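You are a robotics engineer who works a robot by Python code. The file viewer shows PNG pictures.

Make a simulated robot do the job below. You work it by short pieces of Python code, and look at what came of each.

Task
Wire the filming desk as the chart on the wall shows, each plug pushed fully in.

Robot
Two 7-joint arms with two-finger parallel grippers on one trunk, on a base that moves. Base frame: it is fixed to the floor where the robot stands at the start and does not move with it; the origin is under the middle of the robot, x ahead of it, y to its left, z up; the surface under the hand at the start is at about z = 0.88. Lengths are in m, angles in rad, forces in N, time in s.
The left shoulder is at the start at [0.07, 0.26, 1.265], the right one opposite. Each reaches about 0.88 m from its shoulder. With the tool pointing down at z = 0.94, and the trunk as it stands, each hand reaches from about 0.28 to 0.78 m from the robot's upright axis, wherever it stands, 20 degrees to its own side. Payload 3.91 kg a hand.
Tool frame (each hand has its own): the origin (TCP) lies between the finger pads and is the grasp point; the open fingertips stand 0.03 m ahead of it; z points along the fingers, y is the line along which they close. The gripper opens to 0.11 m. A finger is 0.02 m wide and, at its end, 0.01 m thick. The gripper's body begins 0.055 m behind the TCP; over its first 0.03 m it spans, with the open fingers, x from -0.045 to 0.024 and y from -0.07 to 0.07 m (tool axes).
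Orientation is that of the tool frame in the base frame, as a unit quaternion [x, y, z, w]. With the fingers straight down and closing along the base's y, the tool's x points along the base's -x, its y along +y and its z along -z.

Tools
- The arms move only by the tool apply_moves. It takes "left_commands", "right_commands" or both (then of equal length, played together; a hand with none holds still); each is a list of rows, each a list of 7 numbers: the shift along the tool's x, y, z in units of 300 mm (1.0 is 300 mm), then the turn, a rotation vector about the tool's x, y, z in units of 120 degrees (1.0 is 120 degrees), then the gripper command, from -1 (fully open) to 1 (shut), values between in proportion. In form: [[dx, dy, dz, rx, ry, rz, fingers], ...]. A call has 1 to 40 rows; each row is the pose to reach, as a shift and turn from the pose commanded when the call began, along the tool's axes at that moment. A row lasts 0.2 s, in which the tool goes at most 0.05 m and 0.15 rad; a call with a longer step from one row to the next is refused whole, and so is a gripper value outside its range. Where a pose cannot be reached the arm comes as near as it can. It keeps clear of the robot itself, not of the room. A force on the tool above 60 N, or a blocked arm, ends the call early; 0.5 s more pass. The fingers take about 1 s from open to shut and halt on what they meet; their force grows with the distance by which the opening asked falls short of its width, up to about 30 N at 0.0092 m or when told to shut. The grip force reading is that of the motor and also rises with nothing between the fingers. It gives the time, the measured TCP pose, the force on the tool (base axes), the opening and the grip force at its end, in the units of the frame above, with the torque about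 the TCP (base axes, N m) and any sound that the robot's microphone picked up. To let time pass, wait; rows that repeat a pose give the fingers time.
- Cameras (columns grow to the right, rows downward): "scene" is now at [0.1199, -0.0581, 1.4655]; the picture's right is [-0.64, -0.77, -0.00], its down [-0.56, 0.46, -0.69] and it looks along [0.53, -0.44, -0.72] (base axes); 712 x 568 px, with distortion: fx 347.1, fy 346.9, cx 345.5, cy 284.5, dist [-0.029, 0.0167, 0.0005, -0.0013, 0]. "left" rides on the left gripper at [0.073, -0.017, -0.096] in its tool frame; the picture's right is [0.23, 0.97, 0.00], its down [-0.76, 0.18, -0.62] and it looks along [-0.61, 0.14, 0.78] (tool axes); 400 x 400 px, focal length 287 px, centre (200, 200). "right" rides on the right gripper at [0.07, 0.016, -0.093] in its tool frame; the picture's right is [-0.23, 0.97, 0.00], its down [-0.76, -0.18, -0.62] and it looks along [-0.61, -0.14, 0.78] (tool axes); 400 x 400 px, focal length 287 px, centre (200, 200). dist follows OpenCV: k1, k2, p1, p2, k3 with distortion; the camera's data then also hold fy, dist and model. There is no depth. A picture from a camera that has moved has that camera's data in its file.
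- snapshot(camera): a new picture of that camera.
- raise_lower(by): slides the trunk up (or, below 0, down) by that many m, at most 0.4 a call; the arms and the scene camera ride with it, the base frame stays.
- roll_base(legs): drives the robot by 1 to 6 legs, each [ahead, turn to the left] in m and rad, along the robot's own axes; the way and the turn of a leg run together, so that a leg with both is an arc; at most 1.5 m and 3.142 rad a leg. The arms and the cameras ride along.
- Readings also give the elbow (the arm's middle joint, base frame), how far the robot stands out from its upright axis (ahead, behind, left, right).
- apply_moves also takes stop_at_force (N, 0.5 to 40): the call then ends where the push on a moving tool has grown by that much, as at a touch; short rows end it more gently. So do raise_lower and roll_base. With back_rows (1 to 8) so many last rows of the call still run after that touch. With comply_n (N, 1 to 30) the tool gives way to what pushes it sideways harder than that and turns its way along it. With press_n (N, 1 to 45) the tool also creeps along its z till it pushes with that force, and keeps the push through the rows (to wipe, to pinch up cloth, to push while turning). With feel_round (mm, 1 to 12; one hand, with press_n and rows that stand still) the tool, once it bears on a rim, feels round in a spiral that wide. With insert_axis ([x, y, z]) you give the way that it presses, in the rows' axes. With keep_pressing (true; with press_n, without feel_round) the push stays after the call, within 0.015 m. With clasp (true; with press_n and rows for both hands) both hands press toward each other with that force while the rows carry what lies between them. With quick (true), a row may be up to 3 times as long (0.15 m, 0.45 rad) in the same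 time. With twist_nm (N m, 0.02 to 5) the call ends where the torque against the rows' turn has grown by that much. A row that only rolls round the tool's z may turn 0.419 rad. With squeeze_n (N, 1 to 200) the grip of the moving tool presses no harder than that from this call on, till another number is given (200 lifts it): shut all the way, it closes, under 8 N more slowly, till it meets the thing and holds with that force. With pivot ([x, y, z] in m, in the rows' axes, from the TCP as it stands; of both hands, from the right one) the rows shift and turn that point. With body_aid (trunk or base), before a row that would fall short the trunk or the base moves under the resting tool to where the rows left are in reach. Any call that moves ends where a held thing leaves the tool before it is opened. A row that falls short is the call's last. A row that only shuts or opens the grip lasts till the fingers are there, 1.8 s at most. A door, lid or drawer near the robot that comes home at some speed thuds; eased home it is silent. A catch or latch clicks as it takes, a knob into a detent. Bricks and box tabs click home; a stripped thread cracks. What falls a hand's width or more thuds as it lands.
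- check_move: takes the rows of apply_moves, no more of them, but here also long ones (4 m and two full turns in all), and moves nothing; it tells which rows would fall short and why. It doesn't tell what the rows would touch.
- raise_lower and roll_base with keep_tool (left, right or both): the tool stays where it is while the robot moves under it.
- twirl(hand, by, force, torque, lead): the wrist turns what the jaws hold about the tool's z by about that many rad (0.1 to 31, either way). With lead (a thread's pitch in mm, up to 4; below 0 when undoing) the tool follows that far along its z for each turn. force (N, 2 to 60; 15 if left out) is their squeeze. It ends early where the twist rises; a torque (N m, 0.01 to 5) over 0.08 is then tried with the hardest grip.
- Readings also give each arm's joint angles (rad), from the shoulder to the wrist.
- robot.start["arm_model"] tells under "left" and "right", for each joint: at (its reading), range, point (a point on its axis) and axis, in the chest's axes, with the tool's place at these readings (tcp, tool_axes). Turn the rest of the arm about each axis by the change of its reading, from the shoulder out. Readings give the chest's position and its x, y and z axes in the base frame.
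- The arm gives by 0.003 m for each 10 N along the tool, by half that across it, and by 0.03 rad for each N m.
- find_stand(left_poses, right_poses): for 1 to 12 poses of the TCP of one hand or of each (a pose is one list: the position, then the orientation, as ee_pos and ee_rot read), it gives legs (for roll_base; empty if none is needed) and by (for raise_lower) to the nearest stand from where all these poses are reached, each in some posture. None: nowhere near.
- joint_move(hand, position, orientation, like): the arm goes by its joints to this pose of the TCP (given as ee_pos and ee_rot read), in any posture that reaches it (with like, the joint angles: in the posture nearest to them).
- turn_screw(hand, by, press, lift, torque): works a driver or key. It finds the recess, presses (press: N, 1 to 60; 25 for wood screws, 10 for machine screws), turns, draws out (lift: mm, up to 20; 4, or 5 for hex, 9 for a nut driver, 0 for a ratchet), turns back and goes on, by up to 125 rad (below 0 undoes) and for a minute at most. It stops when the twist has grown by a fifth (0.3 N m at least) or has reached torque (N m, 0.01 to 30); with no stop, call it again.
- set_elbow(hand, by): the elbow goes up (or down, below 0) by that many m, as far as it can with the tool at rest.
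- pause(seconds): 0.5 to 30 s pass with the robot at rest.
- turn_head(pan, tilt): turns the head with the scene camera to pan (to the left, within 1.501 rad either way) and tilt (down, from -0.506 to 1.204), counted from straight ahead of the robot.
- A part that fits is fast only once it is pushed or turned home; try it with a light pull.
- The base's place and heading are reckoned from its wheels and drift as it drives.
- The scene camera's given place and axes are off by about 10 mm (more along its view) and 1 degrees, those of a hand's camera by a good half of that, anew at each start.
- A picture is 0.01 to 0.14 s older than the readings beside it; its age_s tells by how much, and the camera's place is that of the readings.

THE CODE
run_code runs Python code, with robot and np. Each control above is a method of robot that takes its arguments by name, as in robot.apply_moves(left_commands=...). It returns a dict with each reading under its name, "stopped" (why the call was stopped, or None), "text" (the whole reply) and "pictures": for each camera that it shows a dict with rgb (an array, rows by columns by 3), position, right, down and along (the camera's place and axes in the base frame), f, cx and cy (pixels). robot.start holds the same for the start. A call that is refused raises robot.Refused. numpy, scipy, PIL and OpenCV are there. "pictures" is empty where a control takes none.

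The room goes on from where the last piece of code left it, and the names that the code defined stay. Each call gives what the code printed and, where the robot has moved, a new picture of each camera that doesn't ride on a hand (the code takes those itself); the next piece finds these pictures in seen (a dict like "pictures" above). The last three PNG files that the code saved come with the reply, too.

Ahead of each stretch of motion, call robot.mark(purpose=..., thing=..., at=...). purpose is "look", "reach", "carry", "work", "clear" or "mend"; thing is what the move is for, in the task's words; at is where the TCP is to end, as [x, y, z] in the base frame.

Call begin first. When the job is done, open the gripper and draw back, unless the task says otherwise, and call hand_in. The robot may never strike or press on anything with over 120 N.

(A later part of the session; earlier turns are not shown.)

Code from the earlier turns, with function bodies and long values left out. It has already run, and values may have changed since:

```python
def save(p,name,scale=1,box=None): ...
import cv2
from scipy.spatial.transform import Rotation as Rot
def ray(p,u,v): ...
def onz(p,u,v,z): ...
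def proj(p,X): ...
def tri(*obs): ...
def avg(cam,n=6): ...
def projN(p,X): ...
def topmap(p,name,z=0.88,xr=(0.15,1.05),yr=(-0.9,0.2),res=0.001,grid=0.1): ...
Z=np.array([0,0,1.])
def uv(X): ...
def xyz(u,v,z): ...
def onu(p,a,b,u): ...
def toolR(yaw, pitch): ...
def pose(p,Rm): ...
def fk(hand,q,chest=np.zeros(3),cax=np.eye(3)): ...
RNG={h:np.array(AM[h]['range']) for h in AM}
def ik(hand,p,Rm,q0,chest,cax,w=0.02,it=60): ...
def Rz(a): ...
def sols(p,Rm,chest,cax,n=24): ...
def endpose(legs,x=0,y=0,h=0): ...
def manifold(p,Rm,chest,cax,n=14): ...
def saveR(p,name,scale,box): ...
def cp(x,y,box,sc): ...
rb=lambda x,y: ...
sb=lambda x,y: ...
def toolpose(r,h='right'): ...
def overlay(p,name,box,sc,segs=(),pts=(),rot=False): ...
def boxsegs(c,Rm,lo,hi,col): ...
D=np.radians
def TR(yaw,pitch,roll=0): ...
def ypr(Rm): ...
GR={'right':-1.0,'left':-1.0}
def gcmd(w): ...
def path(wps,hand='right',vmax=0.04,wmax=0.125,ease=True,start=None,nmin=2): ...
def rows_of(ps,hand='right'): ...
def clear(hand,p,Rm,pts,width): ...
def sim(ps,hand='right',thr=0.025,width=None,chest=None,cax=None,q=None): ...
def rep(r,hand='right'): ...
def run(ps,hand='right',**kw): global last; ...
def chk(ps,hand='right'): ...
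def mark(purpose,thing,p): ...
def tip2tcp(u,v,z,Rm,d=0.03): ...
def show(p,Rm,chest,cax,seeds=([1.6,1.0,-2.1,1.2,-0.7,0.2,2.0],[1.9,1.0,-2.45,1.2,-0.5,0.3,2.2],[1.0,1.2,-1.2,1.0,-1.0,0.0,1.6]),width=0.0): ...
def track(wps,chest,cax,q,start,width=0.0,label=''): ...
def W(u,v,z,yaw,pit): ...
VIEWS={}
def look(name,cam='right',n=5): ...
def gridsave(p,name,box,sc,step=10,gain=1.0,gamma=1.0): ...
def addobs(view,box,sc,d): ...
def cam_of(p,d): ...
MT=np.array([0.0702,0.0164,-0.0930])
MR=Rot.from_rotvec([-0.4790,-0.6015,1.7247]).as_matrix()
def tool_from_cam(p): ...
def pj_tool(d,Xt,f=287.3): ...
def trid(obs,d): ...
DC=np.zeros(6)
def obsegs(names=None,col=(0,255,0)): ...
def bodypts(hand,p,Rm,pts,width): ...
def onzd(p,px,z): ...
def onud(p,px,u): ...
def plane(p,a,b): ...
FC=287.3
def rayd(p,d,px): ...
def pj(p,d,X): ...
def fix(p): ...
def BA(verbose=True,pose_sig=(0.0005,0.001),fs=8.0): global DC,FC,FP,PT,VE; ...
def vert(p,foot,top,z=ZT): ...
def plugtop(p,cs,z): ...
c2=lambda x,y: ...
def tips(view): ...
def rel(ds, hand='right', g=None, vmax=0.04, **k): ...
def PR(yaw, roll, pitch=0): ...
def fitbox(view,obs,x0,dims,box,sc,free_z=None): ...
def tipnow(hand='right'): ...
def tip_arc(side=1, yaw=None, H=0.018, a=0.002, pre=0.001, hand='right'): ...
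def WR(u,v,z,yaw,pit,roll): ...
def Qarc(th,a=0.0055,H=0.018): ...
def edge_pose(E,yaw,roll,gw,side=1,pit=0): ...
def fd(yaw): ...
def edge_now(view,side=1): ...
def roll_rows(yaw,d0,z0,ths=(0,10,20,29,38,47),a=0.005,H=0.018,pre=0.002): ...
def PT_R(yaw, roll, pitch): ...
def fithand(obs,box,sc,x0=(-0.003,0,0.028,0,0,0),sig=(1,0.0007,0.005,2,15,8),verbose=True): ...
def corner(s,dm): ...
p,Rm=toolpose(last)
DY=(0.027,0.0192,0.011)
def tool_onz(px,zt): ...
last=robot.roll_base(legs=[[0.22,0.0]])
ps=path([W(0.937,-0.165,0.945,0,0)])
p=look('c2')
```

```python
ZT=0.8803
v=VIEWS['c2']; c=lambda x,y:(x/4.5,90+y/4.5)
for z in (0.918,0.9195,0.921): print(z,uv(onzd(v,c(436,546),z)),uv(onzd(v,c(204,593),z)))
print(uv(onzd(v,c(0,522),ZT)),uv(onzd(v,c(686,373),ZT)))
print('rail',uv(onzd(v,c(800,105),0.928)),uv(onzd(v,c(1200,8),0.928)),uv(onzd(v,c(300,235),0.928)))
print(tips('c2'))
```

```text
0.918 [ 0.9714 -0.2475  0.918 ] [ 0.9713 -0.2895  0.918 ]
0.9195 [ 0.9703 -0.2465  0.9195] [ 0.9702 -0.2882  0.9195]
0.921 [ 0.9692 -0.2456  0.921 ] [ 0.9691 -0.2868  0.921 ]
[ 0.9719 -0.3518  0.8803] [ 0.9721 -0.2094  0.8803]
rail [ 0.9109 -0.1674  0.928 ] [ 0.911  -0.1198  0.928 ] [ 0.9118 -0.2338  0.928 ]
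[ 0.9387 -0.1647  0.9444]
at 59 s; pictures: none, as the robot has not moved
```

```python
def go(view,wps,vmax=0.03,ease=True,wmax=0.12,**kw):
    # waypoints in the frame of this view's camera data
    global last
    st=tool_from_cam(VIEWS[view]); ps=path(wps,start=st,vmax=vmax,ease=ease,wmax=wmax)
    p0,R0_=st; rows=[list(map(float,R0_.T@(p-p0)/0.3))+list(map(float,Rot.from_matrix(R0_.T@Rm).as_rotvec()/D(120)))+[g] for p,Rm,g in ps]
    last=robot.apply_moves(right_commands=rows,**kw); GR['right']=ps[-1][2]; rep(last); return last
def plugpose(X,yaw,pit,tip_t,roll=0):
    Rm=TR(yaw,pit,roll); return (X-Rm@np.array(tip_t),Rm)
TIP=np.array([-0.0238,0,0.0247])
SK=xyz(0.9712,-0.2049,0.9187)
wp=[plugpose(SK+xyz(-0.005,0.006,0.018),0,0,TIP),plugpose(SK+xyz(-0.003,0,0),0,0,TIP)]
sim(path(wp),width=0.02); mark('carry','yellow cable plug to RECORDER POWER',wp[-1][0]); go('c2',wp,vmax=0.015)
p=look('c3'); gridsave(p,'a.png',(90,110,290,270),6,gamma=0.7); print(tips('c3'))
```

```text
sim rows 2 err 0.0000 q [-1.11  2.22  0.7   1.65 -1.06  0.23  2.56] elbow [ 0.771 -0.333  1.312] {'fing-rail': (0.023, 0), 'fing-rec': (0.019, 1)}
t 60.5 stop: None | tcp [ 0.9438 -0.2044  0.9435] ypr [-0.06 -0.07 -0.36] F [0.  1.1 1. ] w 0.0189 gf 28.5 | q [-1.08  2.25  0.62  1.66 -1.    0.25  2.59] elbow [ 0.773 -0.329  1.323] chest z 1.2255
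    ["right joints allow a turn about the tool's z of: [0.349, -5.76]"]
[ 0.9427 -0.2035  0.9124]
at 61 s; pictures: scene, a.png
```

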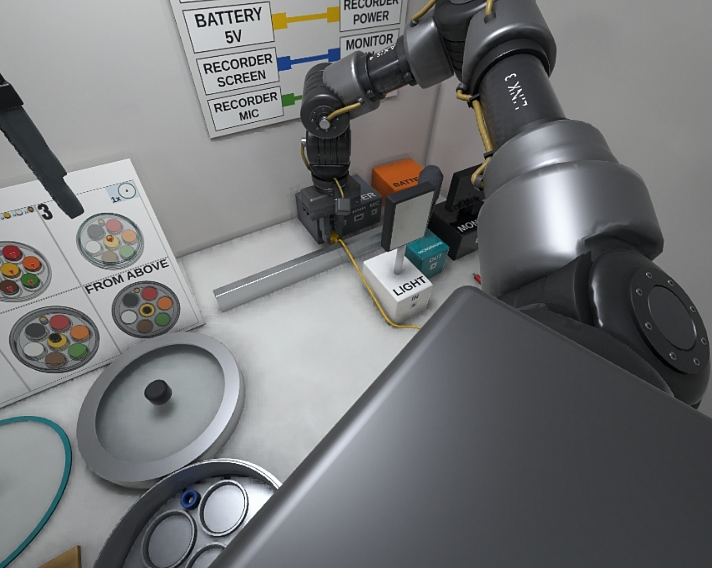

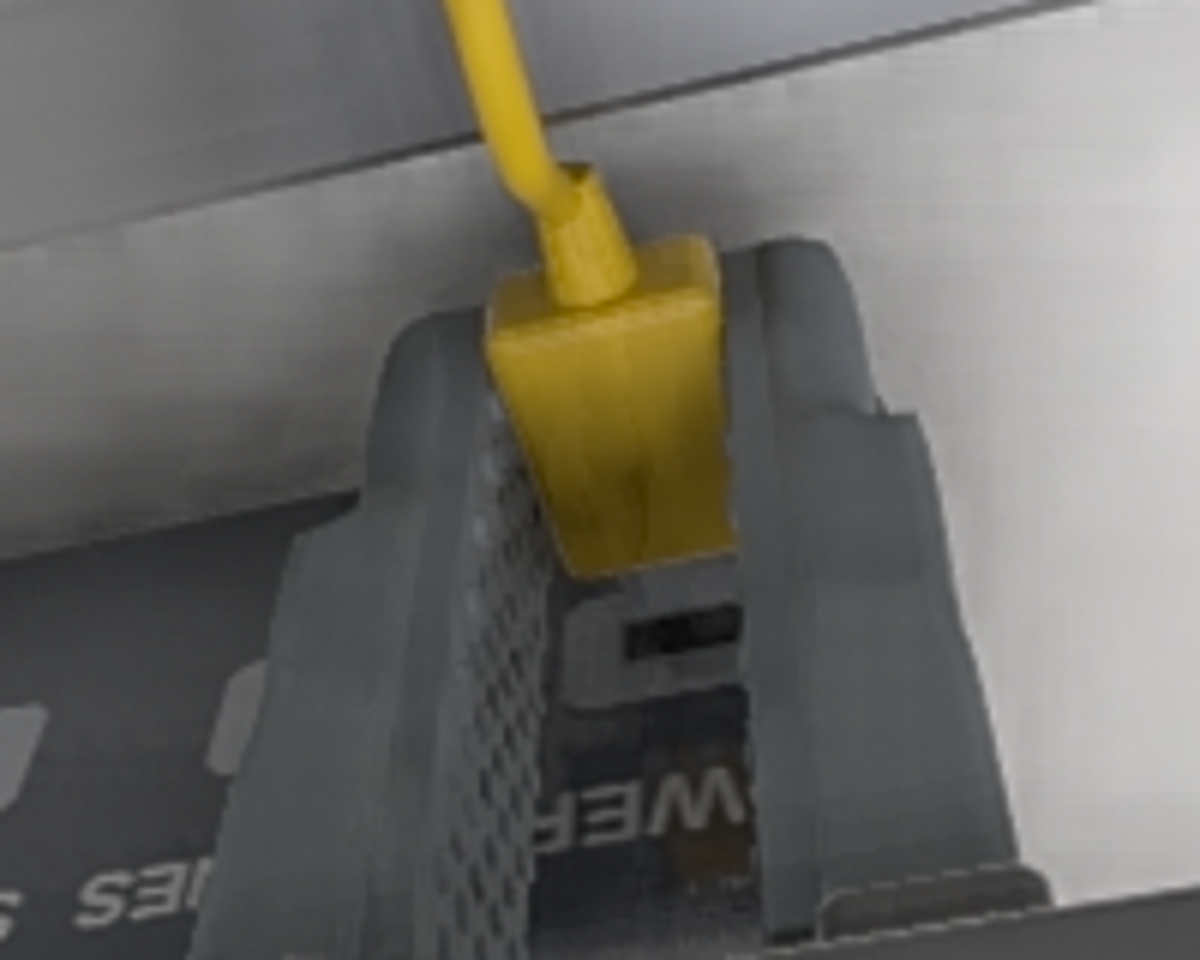

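```python
def tool_onx(px,xt):
    o=MT+MR@DC[:3]; Rc=MR@cv2.Rodrigues(DC[3:])[0]; v=Rc@np.array([(px[0]-200)/FC,(px[1]-200)/FC,1]); return o+v*(xt-o[0])/v[0]
v=VIEWS['c3']; c=lambda x,y:(90+x/6,110+y/6)
gridsave(v,'a.png',(175,195,225,240),20,gamma=0.6)
print('face foot',uv(onzd(v,c(0,560),ZT)),uv(onzd(v,c(358,490),ZT)))
for xt in (-0.0275,-0.0285,-0.0295): print(xt,tool_onx(c(622,623),xt),tool_onx(c(626,662),xt),tool_onx(c(740,641),xt))
print(tool_from_cam(v)[1].T@(SK-tool_from_cam(v)[0]))
```

```text
face foot [ 0.9718 -0.2922  0.8803] [ 0.9721 -0.2454  0.8803]
-0.0275 [-0.0275 -0.0082  0.0269] [-0.0275 -0.0077  0.021 ] [-0.0275  0.0037  0.021 ]
-0.0285 [-0.0285 -0.0084  0.0281] [-0.0285 -0.008   0.0221] [-0.0285  0.0036  0.0221]
-0.0295 [-0.0295 -0.0087  0.0292] [-0.0295 -0.0082  0.0232] [-0.0295  0.0034  0.0232]
[-0.0285 -0.0014  0.0236]
at 61 s; pictures: a.png
```

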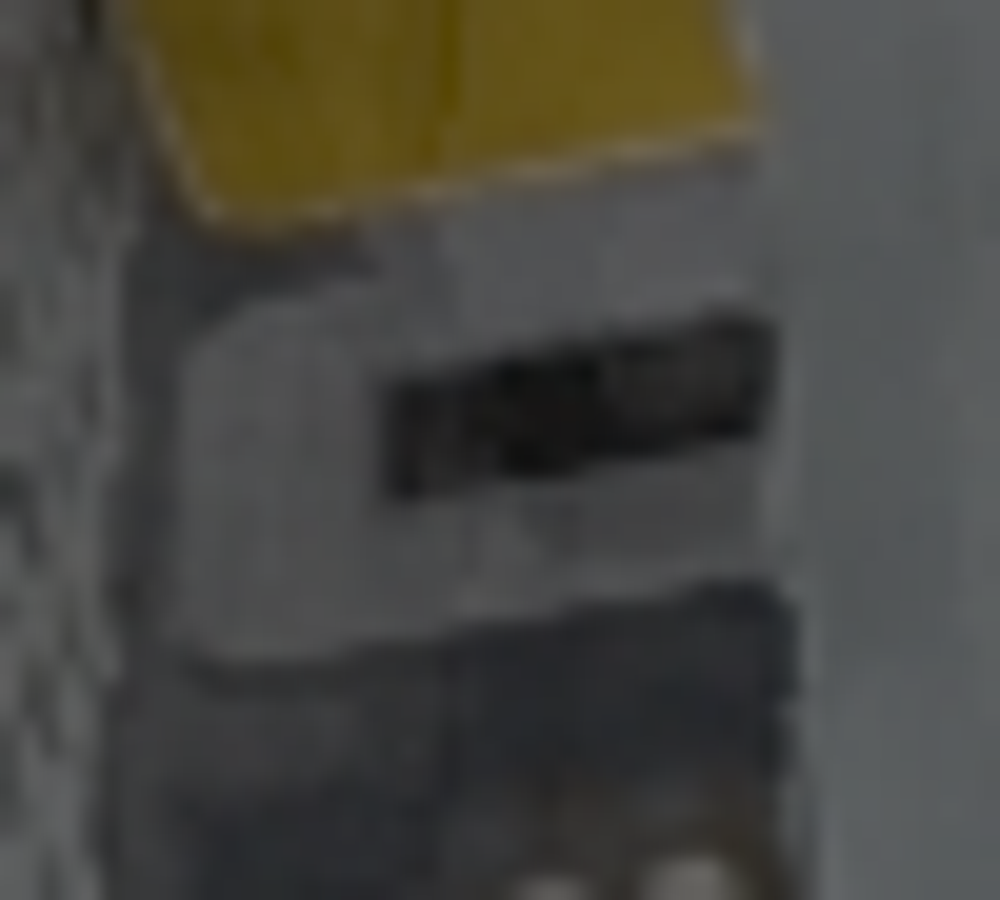

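```python
def tmove(ds,g=None,**kw):
    # rows as shifts in the tool's axes (m)
    global last
    g=GR['right'] if g is None else g
    last=robot.apply_moves(right_commands=[[d[0]/0.3,d[1]/0.3,d[2]/0.3,0,0,0,(d[3] if len(d)>3 else g)] for d in ds],**kw)
    GR['right']=ds[-1][3] if len(ds[-1])>3 else g; rep(last); return last
mark('work','yellow cable plug into RECORDER POWER',plugpose(SK+xyz(0.009,0,0),0,0,TIP)[0])
tmove([(-0.003,-0.0012,-0.0003)])
r=tmove([(0,0,0)]*3,press_n=20,feel_round=3,insert_axis=[-1,0,0])
p=look('c4'); gridsave(p,'a.png',(90,110,290,270),6,gamma=0.7); print(tips('c4'))
```

```text
t 61.0 stop: None | tcp [ 0.946  -0.2058  0.9439] ypr [ 0.05 -0.07 -0.36] F [0.8 0.6 1.3] w 0.0189 gf 27.9 | q [-1.08  2.26  0.62  1.64 -1.    0.26  2.58] elbow [ 0.775 -0.323  1.321] chest z 1.2255
    ["right joints allow a turn about the tool's z of: [0.349, -5.76]"]
t 66.0 stop: stopped in row 3 (right hand): it sank and bears again, or is held from two sides; the commanded pose is now the measured one | tcp [ 0.9627 -0.2039  0.9465] ypr [ 0.12 -5.97  0.64] F [-4.1  1.1  5.3] w 0.0189 gf 28.1 | q [-1.14  2.34  0.61  1.46 -1.02  0.45  2.49] elbow [ 0.792 -0.293  1.319] chest z 1.2266
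    ['left_mean force: [-0.06, -0.04, 0.02]', 'right_mean force: [-8.12, 2.65, 1.99]', "right joints allow a turn about the tool's z of: [0.524, -5.76]", 'the right tool went since the first touch: [0.0135, -0.0013, 0.0019]', 'heard: snap', 'stopped in row 3 (right hand): it sank and bears again, or is held from two sides; the commanded pose is now the measured one']
[ 0.9586 -0.2025  0.9161]
at 66 s; pictures: scene, a.png
```

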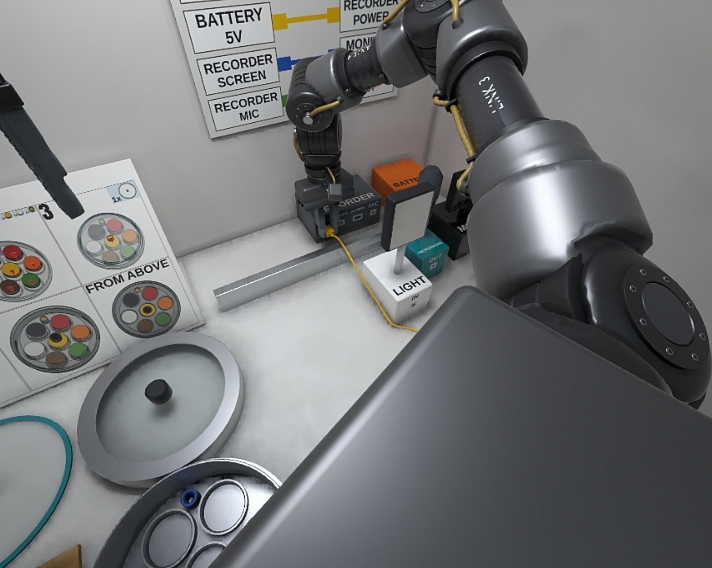

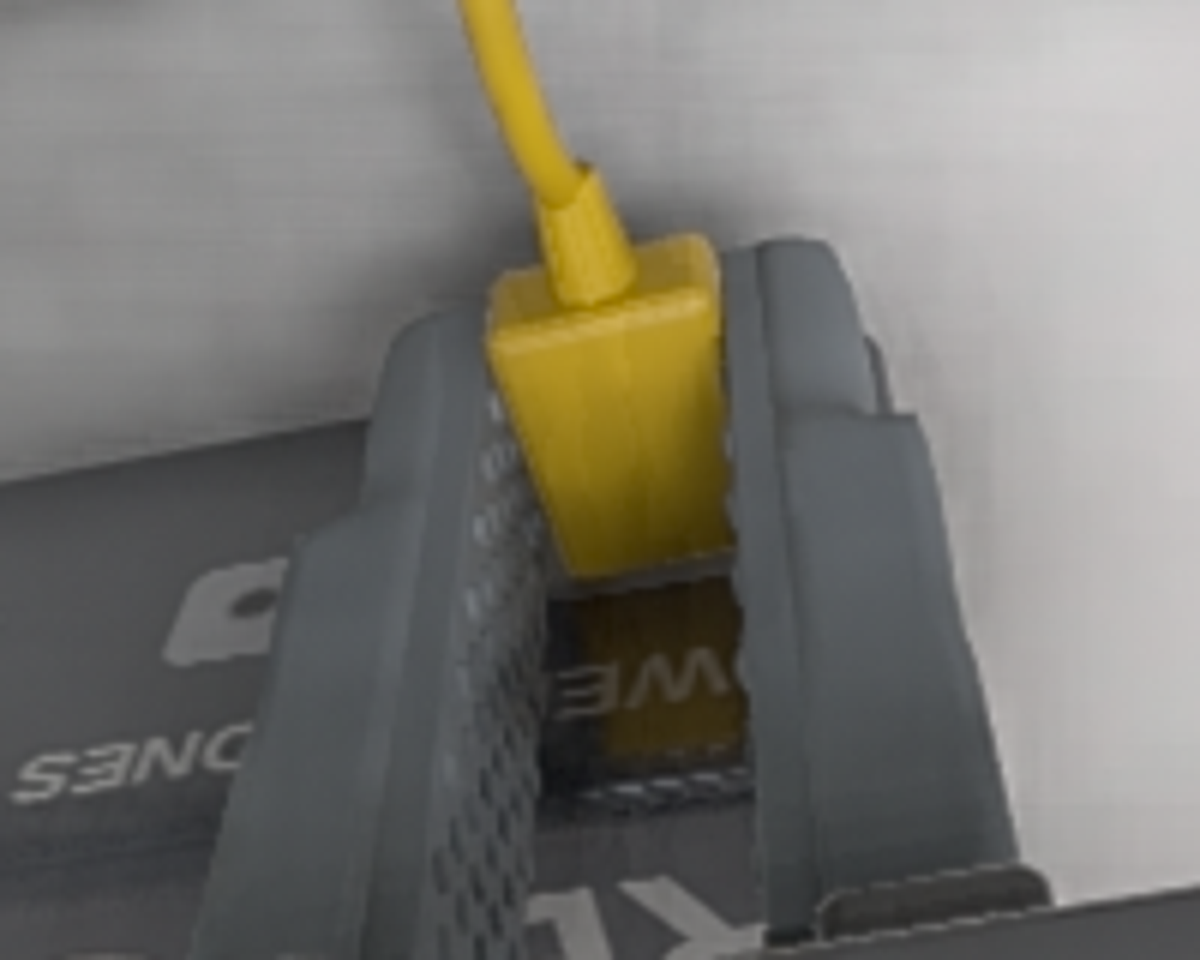

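```python
v=VIEWS['c4']; c=lambda x,y:(90+x/6,110+y/6)
print('face foot',uv(onzd(v,c(0,487),ZT)),uv(onzd(v,c(366,420),ZT)))
print('phones',uv(onzd(v,c(256,604),0.9187)))
print('top edge',uv(onzd(v,c(660,788),0.953)))
t,Rt=tool_from_cam(v); print('plug front',uv(t+Rt@np.array([-0.0148,0,0.0247])),'tip',uv(t+Rt@TIP))
gridsave(v,'a.png',(0,100,280,300),4.5,gamma=0.7)
S6=avg('scene',6); gridsave(S6,'b.png',(280,160,400,260),9,gamma=0.8)
```

```text
face foot [ 0.9745 -0.2857  0.8803] [ 0.9759 -0.2398  0.8803]
phones [ 0.9741 -0.2446  0.9187]
top edge [ 0.9772 -0.2043  0.953 ]
plug front [ 0.9739 -0.2025  0.9198] tip [ 0.9829 -0.2024  0.9189]
at 66 s; pictures: a.png, b.png
```

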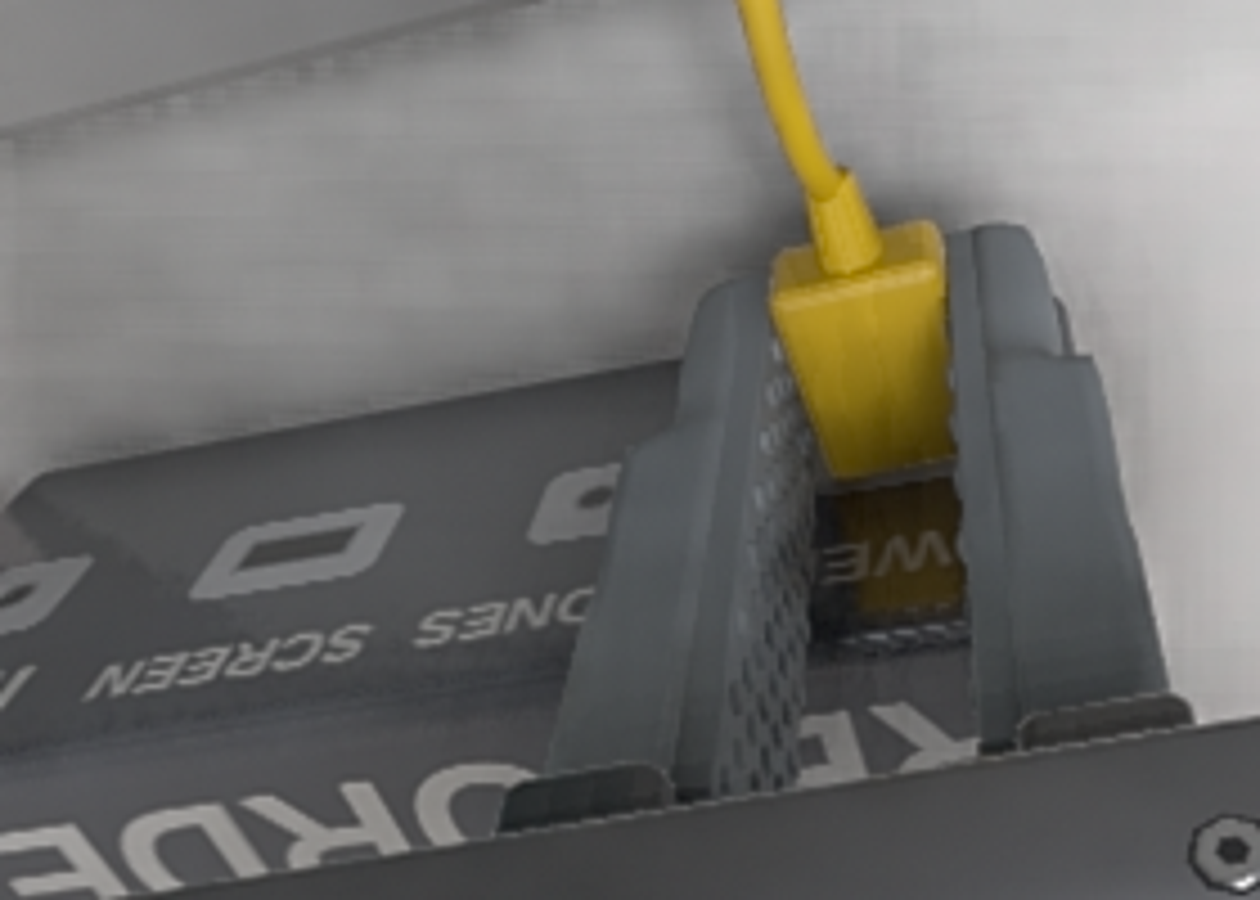

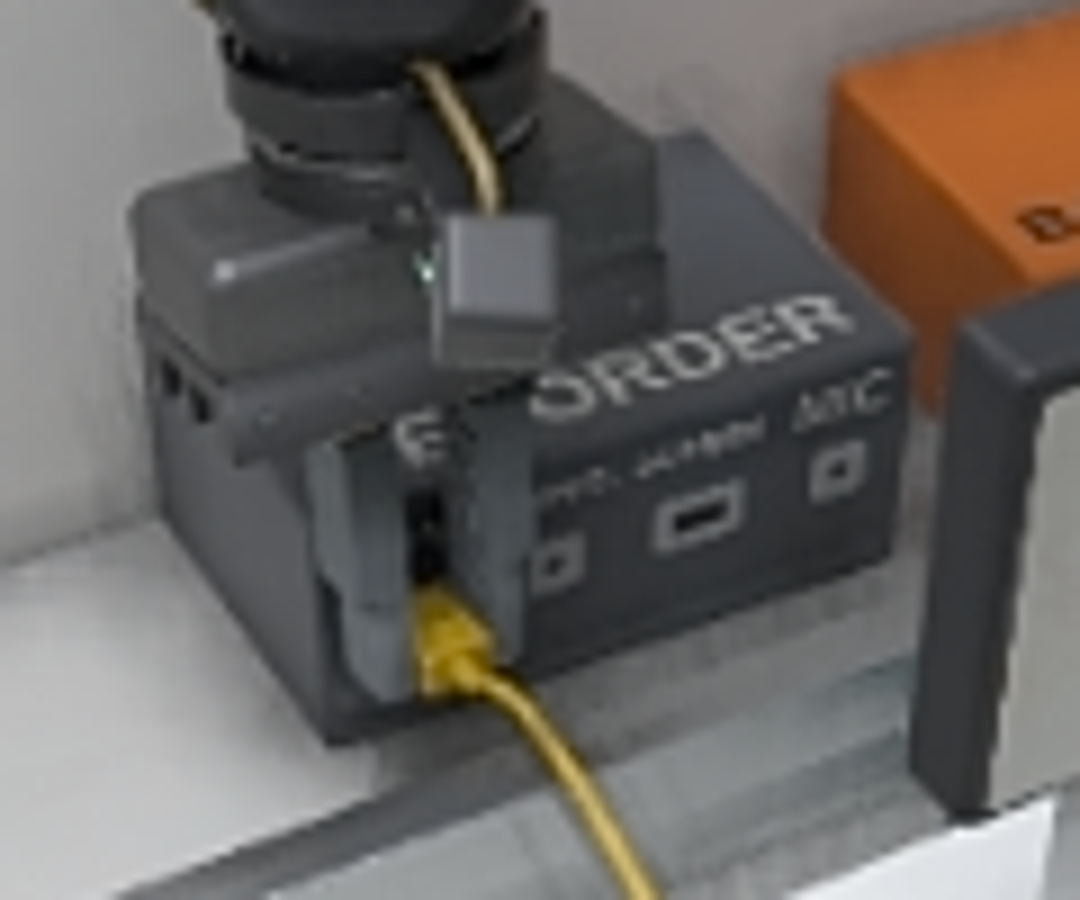

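```python
t,Rt=tool_from_cam(VIEWS['c4']); X=t+Rt@np.array([-0.019,0,0.0247]); X[2]=0.9188
wp=[plugpose(X,1.2,0,(-0.019,0,0.0247))]
mark('work','yellow cable plug into RECORDER POWER',wp[-1][0]); go('c4',wp,wmax=0.04,ease=False,stop_at_force=15)
p=look('c5'); 
tmove([(-0.002*k,0,0) for k in (1,2,3)],stop_at_force=12)
p=look('c6'); gridsave(p,'a.png',(90,110,290,270),6,gamma=0.7); print(tips('c5'),tips('c6'))
```

```text
t 67.0 stop: None | tcp [ 0.9595 -0.2035  0.944 ] ypr [1.2  0.2  0.25] F [-4.3  1.3  5.7] w 0.0189 gf 28.0 | q [-1.1   2.28  0.62  1.58 -0.98  0.3   2.53] elbow [ 0.779 -0.315  1.321] chest z 1.2266
    ["right joints allow a turn about the tool's z of: [0.524, -5.76]"]
t 68.0 stop: None | tcp [ 0.96   -0.2036  0.9442] ypr [ 1.33 -0.59  0.16] F [-13.    0.8   5.1] w 0.0189 gf 28.3 | q [-1.11  2.29  0.62  1.56 -0.98  0.32  2.52] elbow [ 0.782 -0.313  1.324] chest z 1.226
    ["right joints allow a turn about the tool's z of: [0.524, -5.76]"]
[ 0.9603 -0.2041  0.9131] [ 0.9594 -0.2035  0.9141]
at 68 s; pictures: scene, a.png
```

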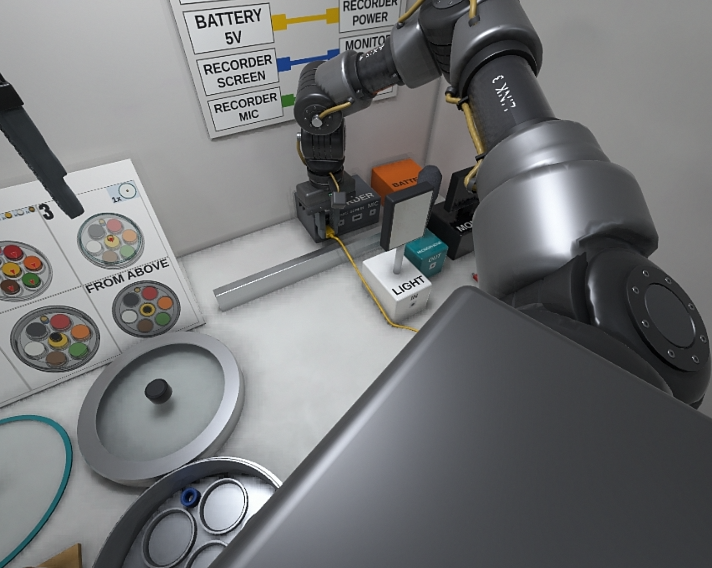

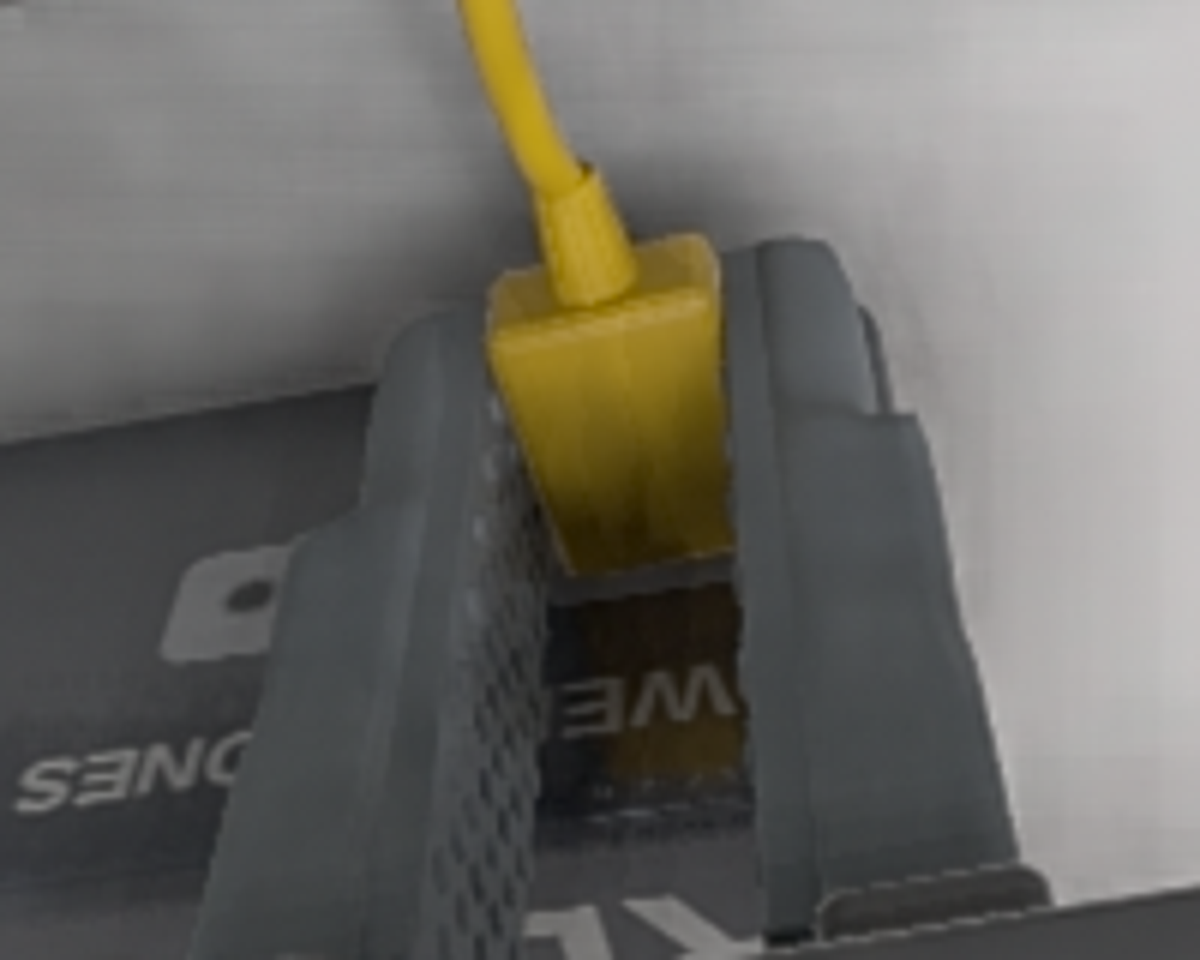

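```python
mark('work','yellow cable plug in RECORDER POWER (light pull)',toolpose(last)[0])
tmove([(0.005,0,-0.001),(0.009,0,-0.0016),(0.0108,0,-0.0016),(0.0108,0,-0.0016),(0.0108,0,-0.0016)])
p=look('c7'); gridsave(p,'a.png',(90,110,290,270),6,gamma=0.7); print(tips('c7'))
```

```text
t 69.2 stop: None | tcp [ 0.9584 -0.204   0.9447] ypr [1.22 0.3  0.38] F [ 2.4  2.  -1.7] w 0.0189 gf 27.8 | q [-1.09  2.27  0.62  1.6  -0.98  0.29  2.53] elbow [ 0.776 -0.319  1.324] chest z 1.2264
    ['left_mean force: [0.11, 0.1, 0.14]', 'right_mean force: [4.55, 1.53, -1.46]', "right joints allow a turn about the tool's z of: [0.524, -5.76]"]
[ 0.9582 -0.2041  0.9142]
at 69 s; pictures: scene, a.png
```

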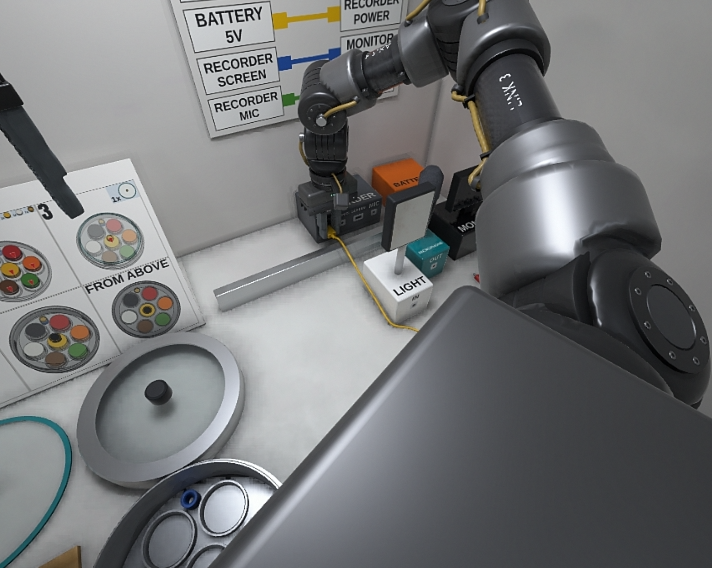

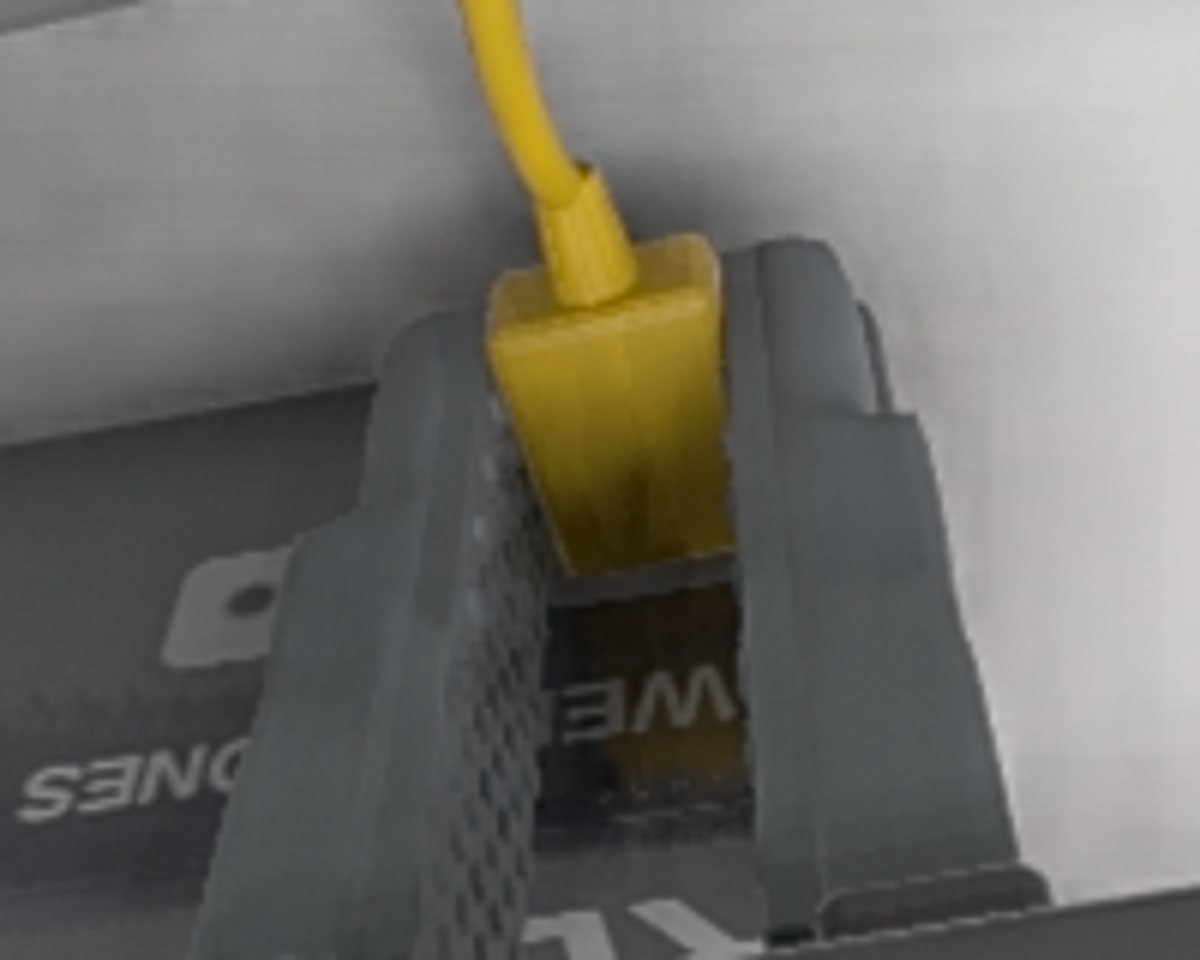

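```python
mark('clear','yellow cable plug in RECORDER POWER',tip2tcp(0.94,-0.19,0.99,TR(0,0)))
tmove([(-0.002,0,0,1.0),(-0.002,0,0,gcmd(0.034))])
ps=path([W(0.955,-0.204,0.95,1,0),W(0.935,-0.17,0.995,10,0)]); sim(ps); run(ps)
p=look('c8'); gridsave(p,'a.png',(40,60,300,260),4.5,gamma=0.7)
ps=path([W(0.86,-0.085,0.995,50,0)]); sim(ps)
mark('reach','yellow cable, second plug',tip2tcp(0.65,-0.155,0.995,TR(50,0))); run(ps)
last=robot.roll_base(legs=[[-0.22,0.0]]); rep(last); print(last['robot x, y, heading'])
p=look('d1'); gridsave(p,'b.png',(0,0,400,400),2.5)
```

```text
t 70.0 stop: None | tcp [ 0.9587 -0.2044  0.9443] ypr [ 1.33 -0.09 -0.24] F [-0.6  0.2  0.8] w 0.0337 gf 0.0 | q [-1.1   2.28  0.62  1.59 -0.99  0.29  2.53] elbow [ 0.774 -0.318  1.322] chest z 1.2263
    ["right joints allow a turn about the tool's z of: [0.524, -5.76]"]
sim rows 3 err 0.0000 q [-0.9   2.31  0.64  1.74 -1.11  0.36  2.5 ] elbow [ 0.759 -0.315  1.374] {'fing-rec': (0.009, 0)}
t 71.0 stop: None | tcp [ 0.9344 -0.1717  1.0256] ypr [10.17  0.    0.  ] F [-0.7 -0.6 -0.4] w 0.0337 gf 0.1 | q [-0.89  2.31  0.63  1.74 -1.1   0.36  2.5 ] elbow [ 0.759 -0.316  1.374] chest z 1.2257
    ["right joints allow a turn about the tool's z of: [0.524, -5.585]"]
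sim rows 7 err 0.0002 q [-0.87  2.41  0.7   2.07 -1.02  0.28  2.22] elbow [ 0.766 -0.278  1.398] {}
t 73.0 stop: None | tcp [ 0.8596 -0.0846  1.0238] ypr [49.68  0.18  0.18] F [ 0.4 -0.2 -0.8] w 0.0337 gf 0.0 | q [-0.88  2.42  0.71  2.07 -1.02  0.28  2.22] elbow [ 0.764 -0.279  1.399] chest z 1.2253
    ["right joints allow a turn about the tool's z of: [0.698, -5.236]"]
t 74.8 stop: None | tcp [ 0.6602 -0.1482  1.0229] ypr [49.68  0.1   0.33] F [0.2 0.1 0. ] w 0.0337 gf 0.0 | q [-0.88  2.42  0.71  2.06 -1.02  0.28  2.22] elbow [ 0.564 -0.344  1.398] chest z 1.2263
[0.1099, 0.0008, 0.074]
at 75 s; pictures: scene, a.png, b.png
```

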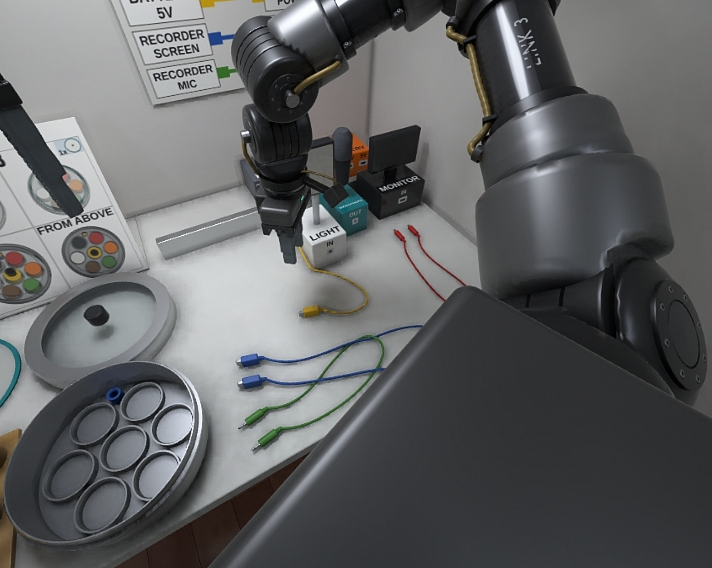

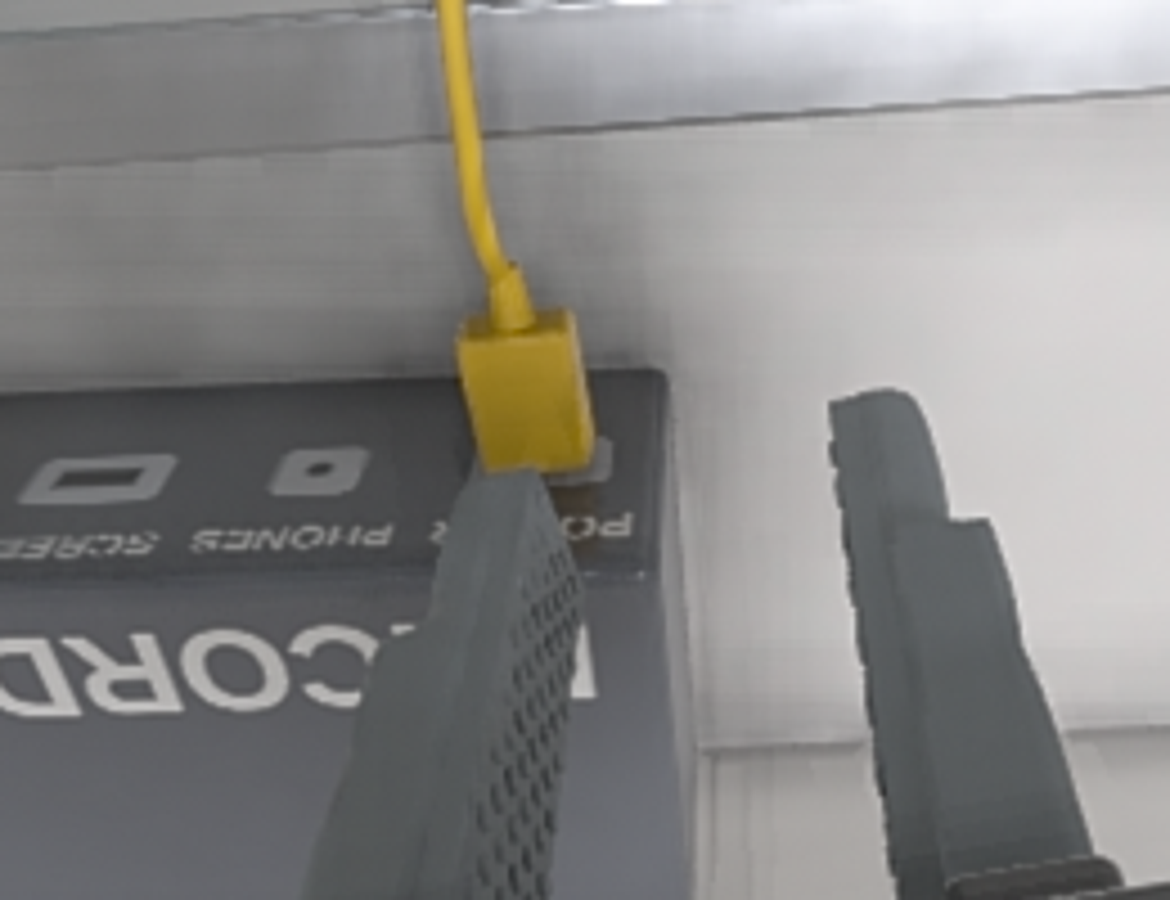

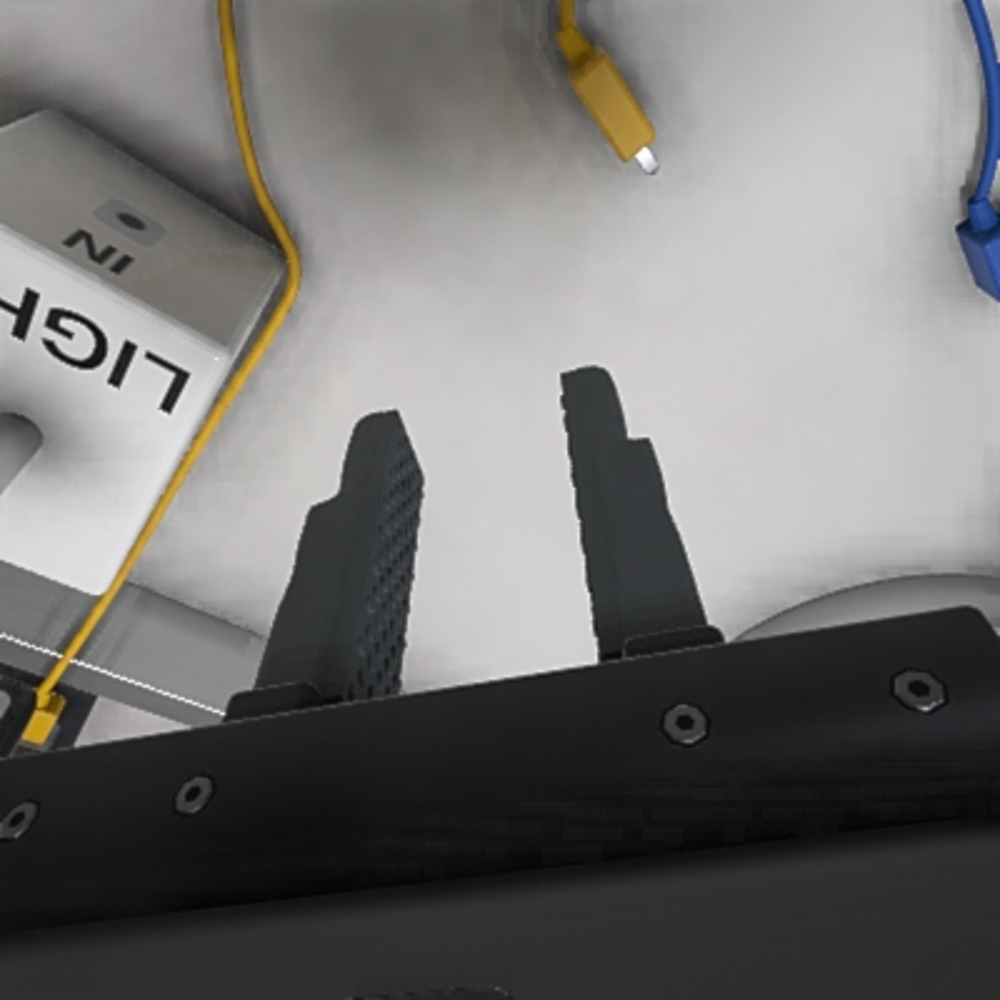

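```python
gridsave(VIEWS['d1'],'a.png',(205,0,285,80),12,gamma=0.8)
```

```text
at 75 s; pictures: a.png
```

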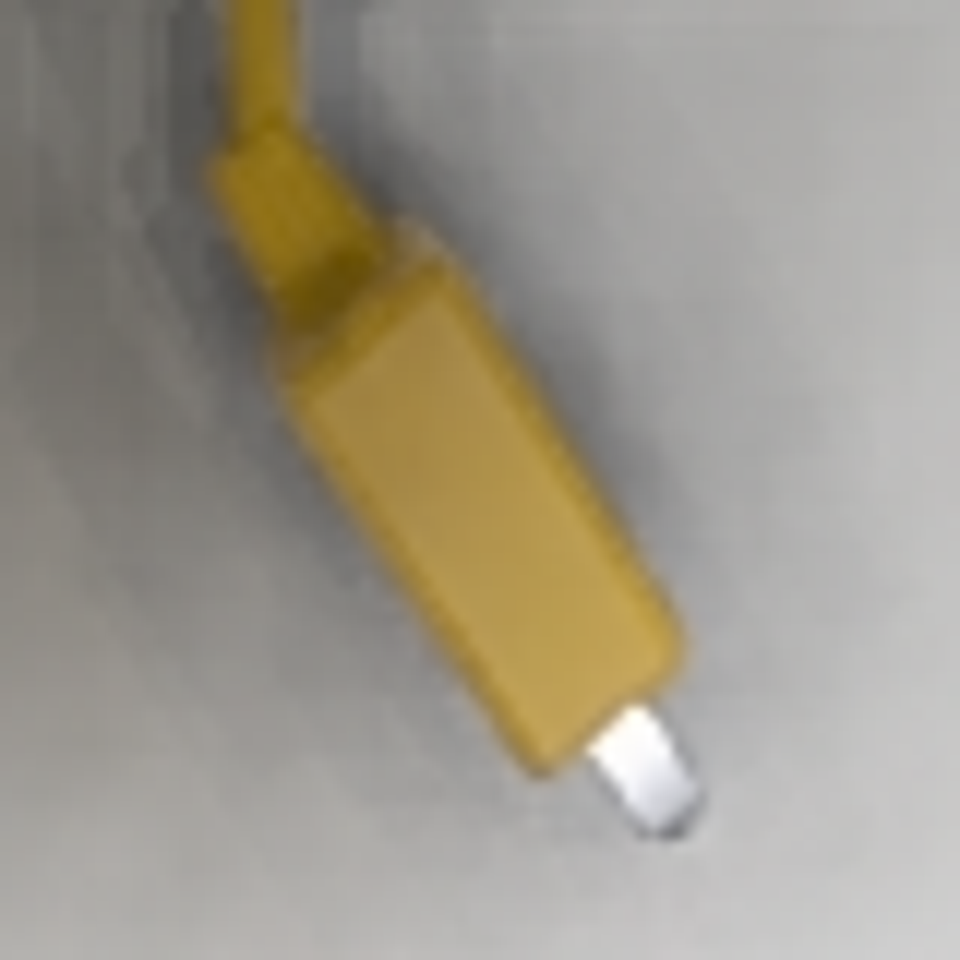

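```python
c=lambda x,y:(205+x/12,y/12)
y2c,y2y=plugtop(VIEWS['d1'],[c(285,395),c(450,262),c(697,650),c(537,783)],0.8995)
c0=np.array(last['chest position']); ax=np.array(last['chest axes'][0])
f,d=fd(y2y); E=xyz(y2c[0],y2c[1],0.8995)+0.0005*d-0.004*f+Z*0.003
for dz in (-0.06,-0.09):
  for bk in (0,0.05,0.09):
    p,Rm=toolpose(last); st=(p+Z*dz-ax*bk,Rm)
    ps=path([edge_pose(E,y2y,-30,0.021),edge_pose(E+d*0.015-Z*0.006,y2y,-30,0.021)],start=st); print(dz,bk,end=' '); sim(ps,width=0.021,chest=c0+Z*dz-ax*bk)
```

```text
center [ 0.6018 -0.146   0.8995] yaw 75.38397475396405 len 0.02628389098041823 wid 0.011212329177767398
-0.06 0 sim rows 7 err 0.0500 q [-1.13  2.55  0.95  2.49 -1.45 -0.36  2.44] elbow [ 0.611 -0.282  1.288] {'fing-table': (0.002, 6)}
-0.06 0.05 sim rows 7 err 0.0180 q [-1.13  2.55  0.87  2.42 -1.35 -0.46  2.34] elbow [ 0.564 -0.299  1.286] {'fing-table': (0.002, 6)}
-0.06 0.09 sim rows 7 err 0.0144 q [-1.13  2.55  0.87  2.27 -1.28 -0.43  2.18] elbow [ 0.526 -0.312  1.286] {'fing-table': (0.002, 6)}
-0.09 0 sim rows 7 err 0.0496 q [-1.12  2.55  0.98  2.49 -1.45 -0.33  2.43] elbow [ 0.609 -0.282  1.264] {'fing-table': (0.002, 6)}
-0.09 0.05 sim rows 7 err 0.0118 q [-1.11  2.55  0.98  2.46 -1.45 -0.37  2.39] elbow [ 0.561 -0.298  1.264] {'fing-table': (0.002, 6)}
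-0.09 0.09 sim rows 7 err 0.0045 q [-1.13  2.55  0.99  2.29 -1.41 -0.36  2.23] elbow [ 0.526 -0.31   1.259] {'fing-table': (0.002, 6)}
at 75 s; pictures: none, as the robot has not moved
```

```python
def stand_after(a,t,dz):
    c=np.array(last['chest position']); A=np.array(last['chest axes']).T; h=np.arctan2(A[1,0],A[0,0])
    x,y,h2=endpose([(a,t)],c[0],c[1],h); c2=np.array([x,y,c[2]+dz]); A2=Rz(h2)
    p,Rm=toolpose(last); T=A2@Rz(h).T
    return c2,A2,(c2+T@(p-c),T@Rm)
def trial(wps,a,t,dz,width=0.021):
    c2,A2,st=stand_after(a,t,dz); ps=path(wps,start=st); q=np.array(last['right_joint angles']); emax=0; mg=9; worst={}
    for p,Rm,g in ps:
        q,e,pts=ik('right',p,Rm,q,c2,A2); emax=max(emax,e); mg=min(mg,np.min(np.minimum(q-RNG['right'][:,0],RNG['right'][:,1]-q)))
        for k,v in clear('right',p,Rm,pts,width).items():
            if k[0]!='fing': worst[k]=min(worst.get(k,9),v)
    k=min(worst,key=worst.get)
    print('a %.2f t %.2f dz %.2f'%(a,t,dz),'axis',np.round(uv(c2),2),'hand0',np.round(uv(st[0]),2),'err %.4f marg %.2f'%(emax,mg),np.round(q,2),np.round(uv(pts[3]),2),k,round(worst[k],3))
wps=[edge_pose(E,y2y,-30,0.021),edge_pose(E+d*0.015-Z*0.006,y2y,-30,0.021)]
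for a,t in ((-0.1,0.15),(-0.12,0.25),(-0.16,0.35)):
    for dz in (0,-0.05): trial(wps,a,t,dz)
```

```text
a -0.10 t 0.15 dz 0.00 axis [ 0.02 -0.01  1.23] hand0 [ 0.59 -0.1   1.02] err 0.0144 marg 0.02 [-1.13  2.55  0.51  2.3  -1.03 -0.61  2.26] [ 0.56 -0.25  1.34] ('body', 'table') 0.061
a -0.10 t 0.15 dz -0.05 axis [ 0.02 -0.01  1.18] hand0 [ 0.59 -0.1   0.97] err 0.0000 marg 0.02 [-1.08  2.51  0.66  2.37 -1.24 -0.5   2.35] [ 0.55 -0.26  1.31] ('body', 'table') 0.061
a -0.12 t 0.25 dz 0.00 axis [ 0.01 -0.02  1.23] hand0 [ 0.58 -0.06  1.02] err 0.0001 marg 0.02 [-1.13  2.5   0.45  2.31 -1.06 -0.64  2.35] [ 0.57 -0.23  1.33] ('body', 'table') 0.061
a -0.12 t 0.25 dz -0.05 axis [ 0.01 -0.02  1.18] hand0 [ 0.58 -0.06  0.97] err 0.0002 marg 0.07 [-1.    2.45  0.52  2.39 -1.17 -0.52  2.35] [ 0.55 -0.25  1.32] ('body', 'table') 0.061
a -0.16 t 0.35 dz 0.00 axis [-0.03 -0.05  1.23] hand0 [ 0.55 -0.03  1.02] err 0.0001 marg 0.04 [-1.11  2.35  0.47  2.26 -1.1  -0.61  2.27] [ 0.55 -0.25  1.32] ('body', 'table') 0.061
a -0.16 t 0.35 dz -0.05 axis [-0.03 -0.05  1.18] hand0 [ 0.55 -0.03  0.97] err 0.0001 marg 0.13 [-0.96  2.33  0.48  2.33 -1.18 -0.49  2.28] [ 0.54 -0.27  1.31] ('body', 'table') 0.061
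at 75 s; pictures: none, as the robot has not moved
```

```python
mark('reach','yellow cable, second plug',wps[0][0])
last=robot.roll_base(legs=[[-0.12,0.27]]); rep(last); print(last['robot x, y, heading'])
last=robot.raise_lower(by=-0.045); rep(last)
ps=path([edge_pose(E+Z*0.03,y2y,-24,0.021)]); sim(ps); run(ps)
p=look('d2'); gridsave(p,'a.png',(130,80,290,240),6.5,gamma=0.8)
```

```text
t 76.2 stop: None | tcp [ 0.5805 -0.0518  1.023 ] ypr [64.87  0.15  0.31] F [-0.3 -0.1 -0.4] w 0.0337 gf 0.0 | q [-0.88  2.42  0.7   2.06 -1.02  0.28  2.22] elbow [ 0.536 -0.264  1.398] chest z 1.2273
[-0.0037, -0.0256, 0.339]
t 77.4 stop: None | tcp [ 0.5768 -0.0529  0.9786] ypr [64.87  0.25  0.26] F [0.9 0.  0.2] w 0.0337 gf 0.0 | q [-0.88  2.42  0.7   2.06 -1.02  0.27  2.22] elbow [ 0.536 -0.265  1.353] chest z 1.1828
sim rows 5 err 0.0000 q [-0.85  2.37  0.54  2.4  -1.16 -0.32  2.25] elbow [ 0.534 -0.288  1.348] {}
t 79.1 stop: None | tcp [ 0.5803 -0.1443  0.9553] ypr [ 75.07   0.06 -23.85] F [-0.2 -0.6 -0.9] w 0.0209 gf 0.1 | q [-0.84  2.37  0.53  2.4  -1.15 -0.31  2.26] elbow [ 0.533 -0.285  1.347] chest z 1.1827
    ["right joints allow a turn about the tool's z of: [0.698, -5.236]"]
at 79 s; pictures: scene, a.png
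```

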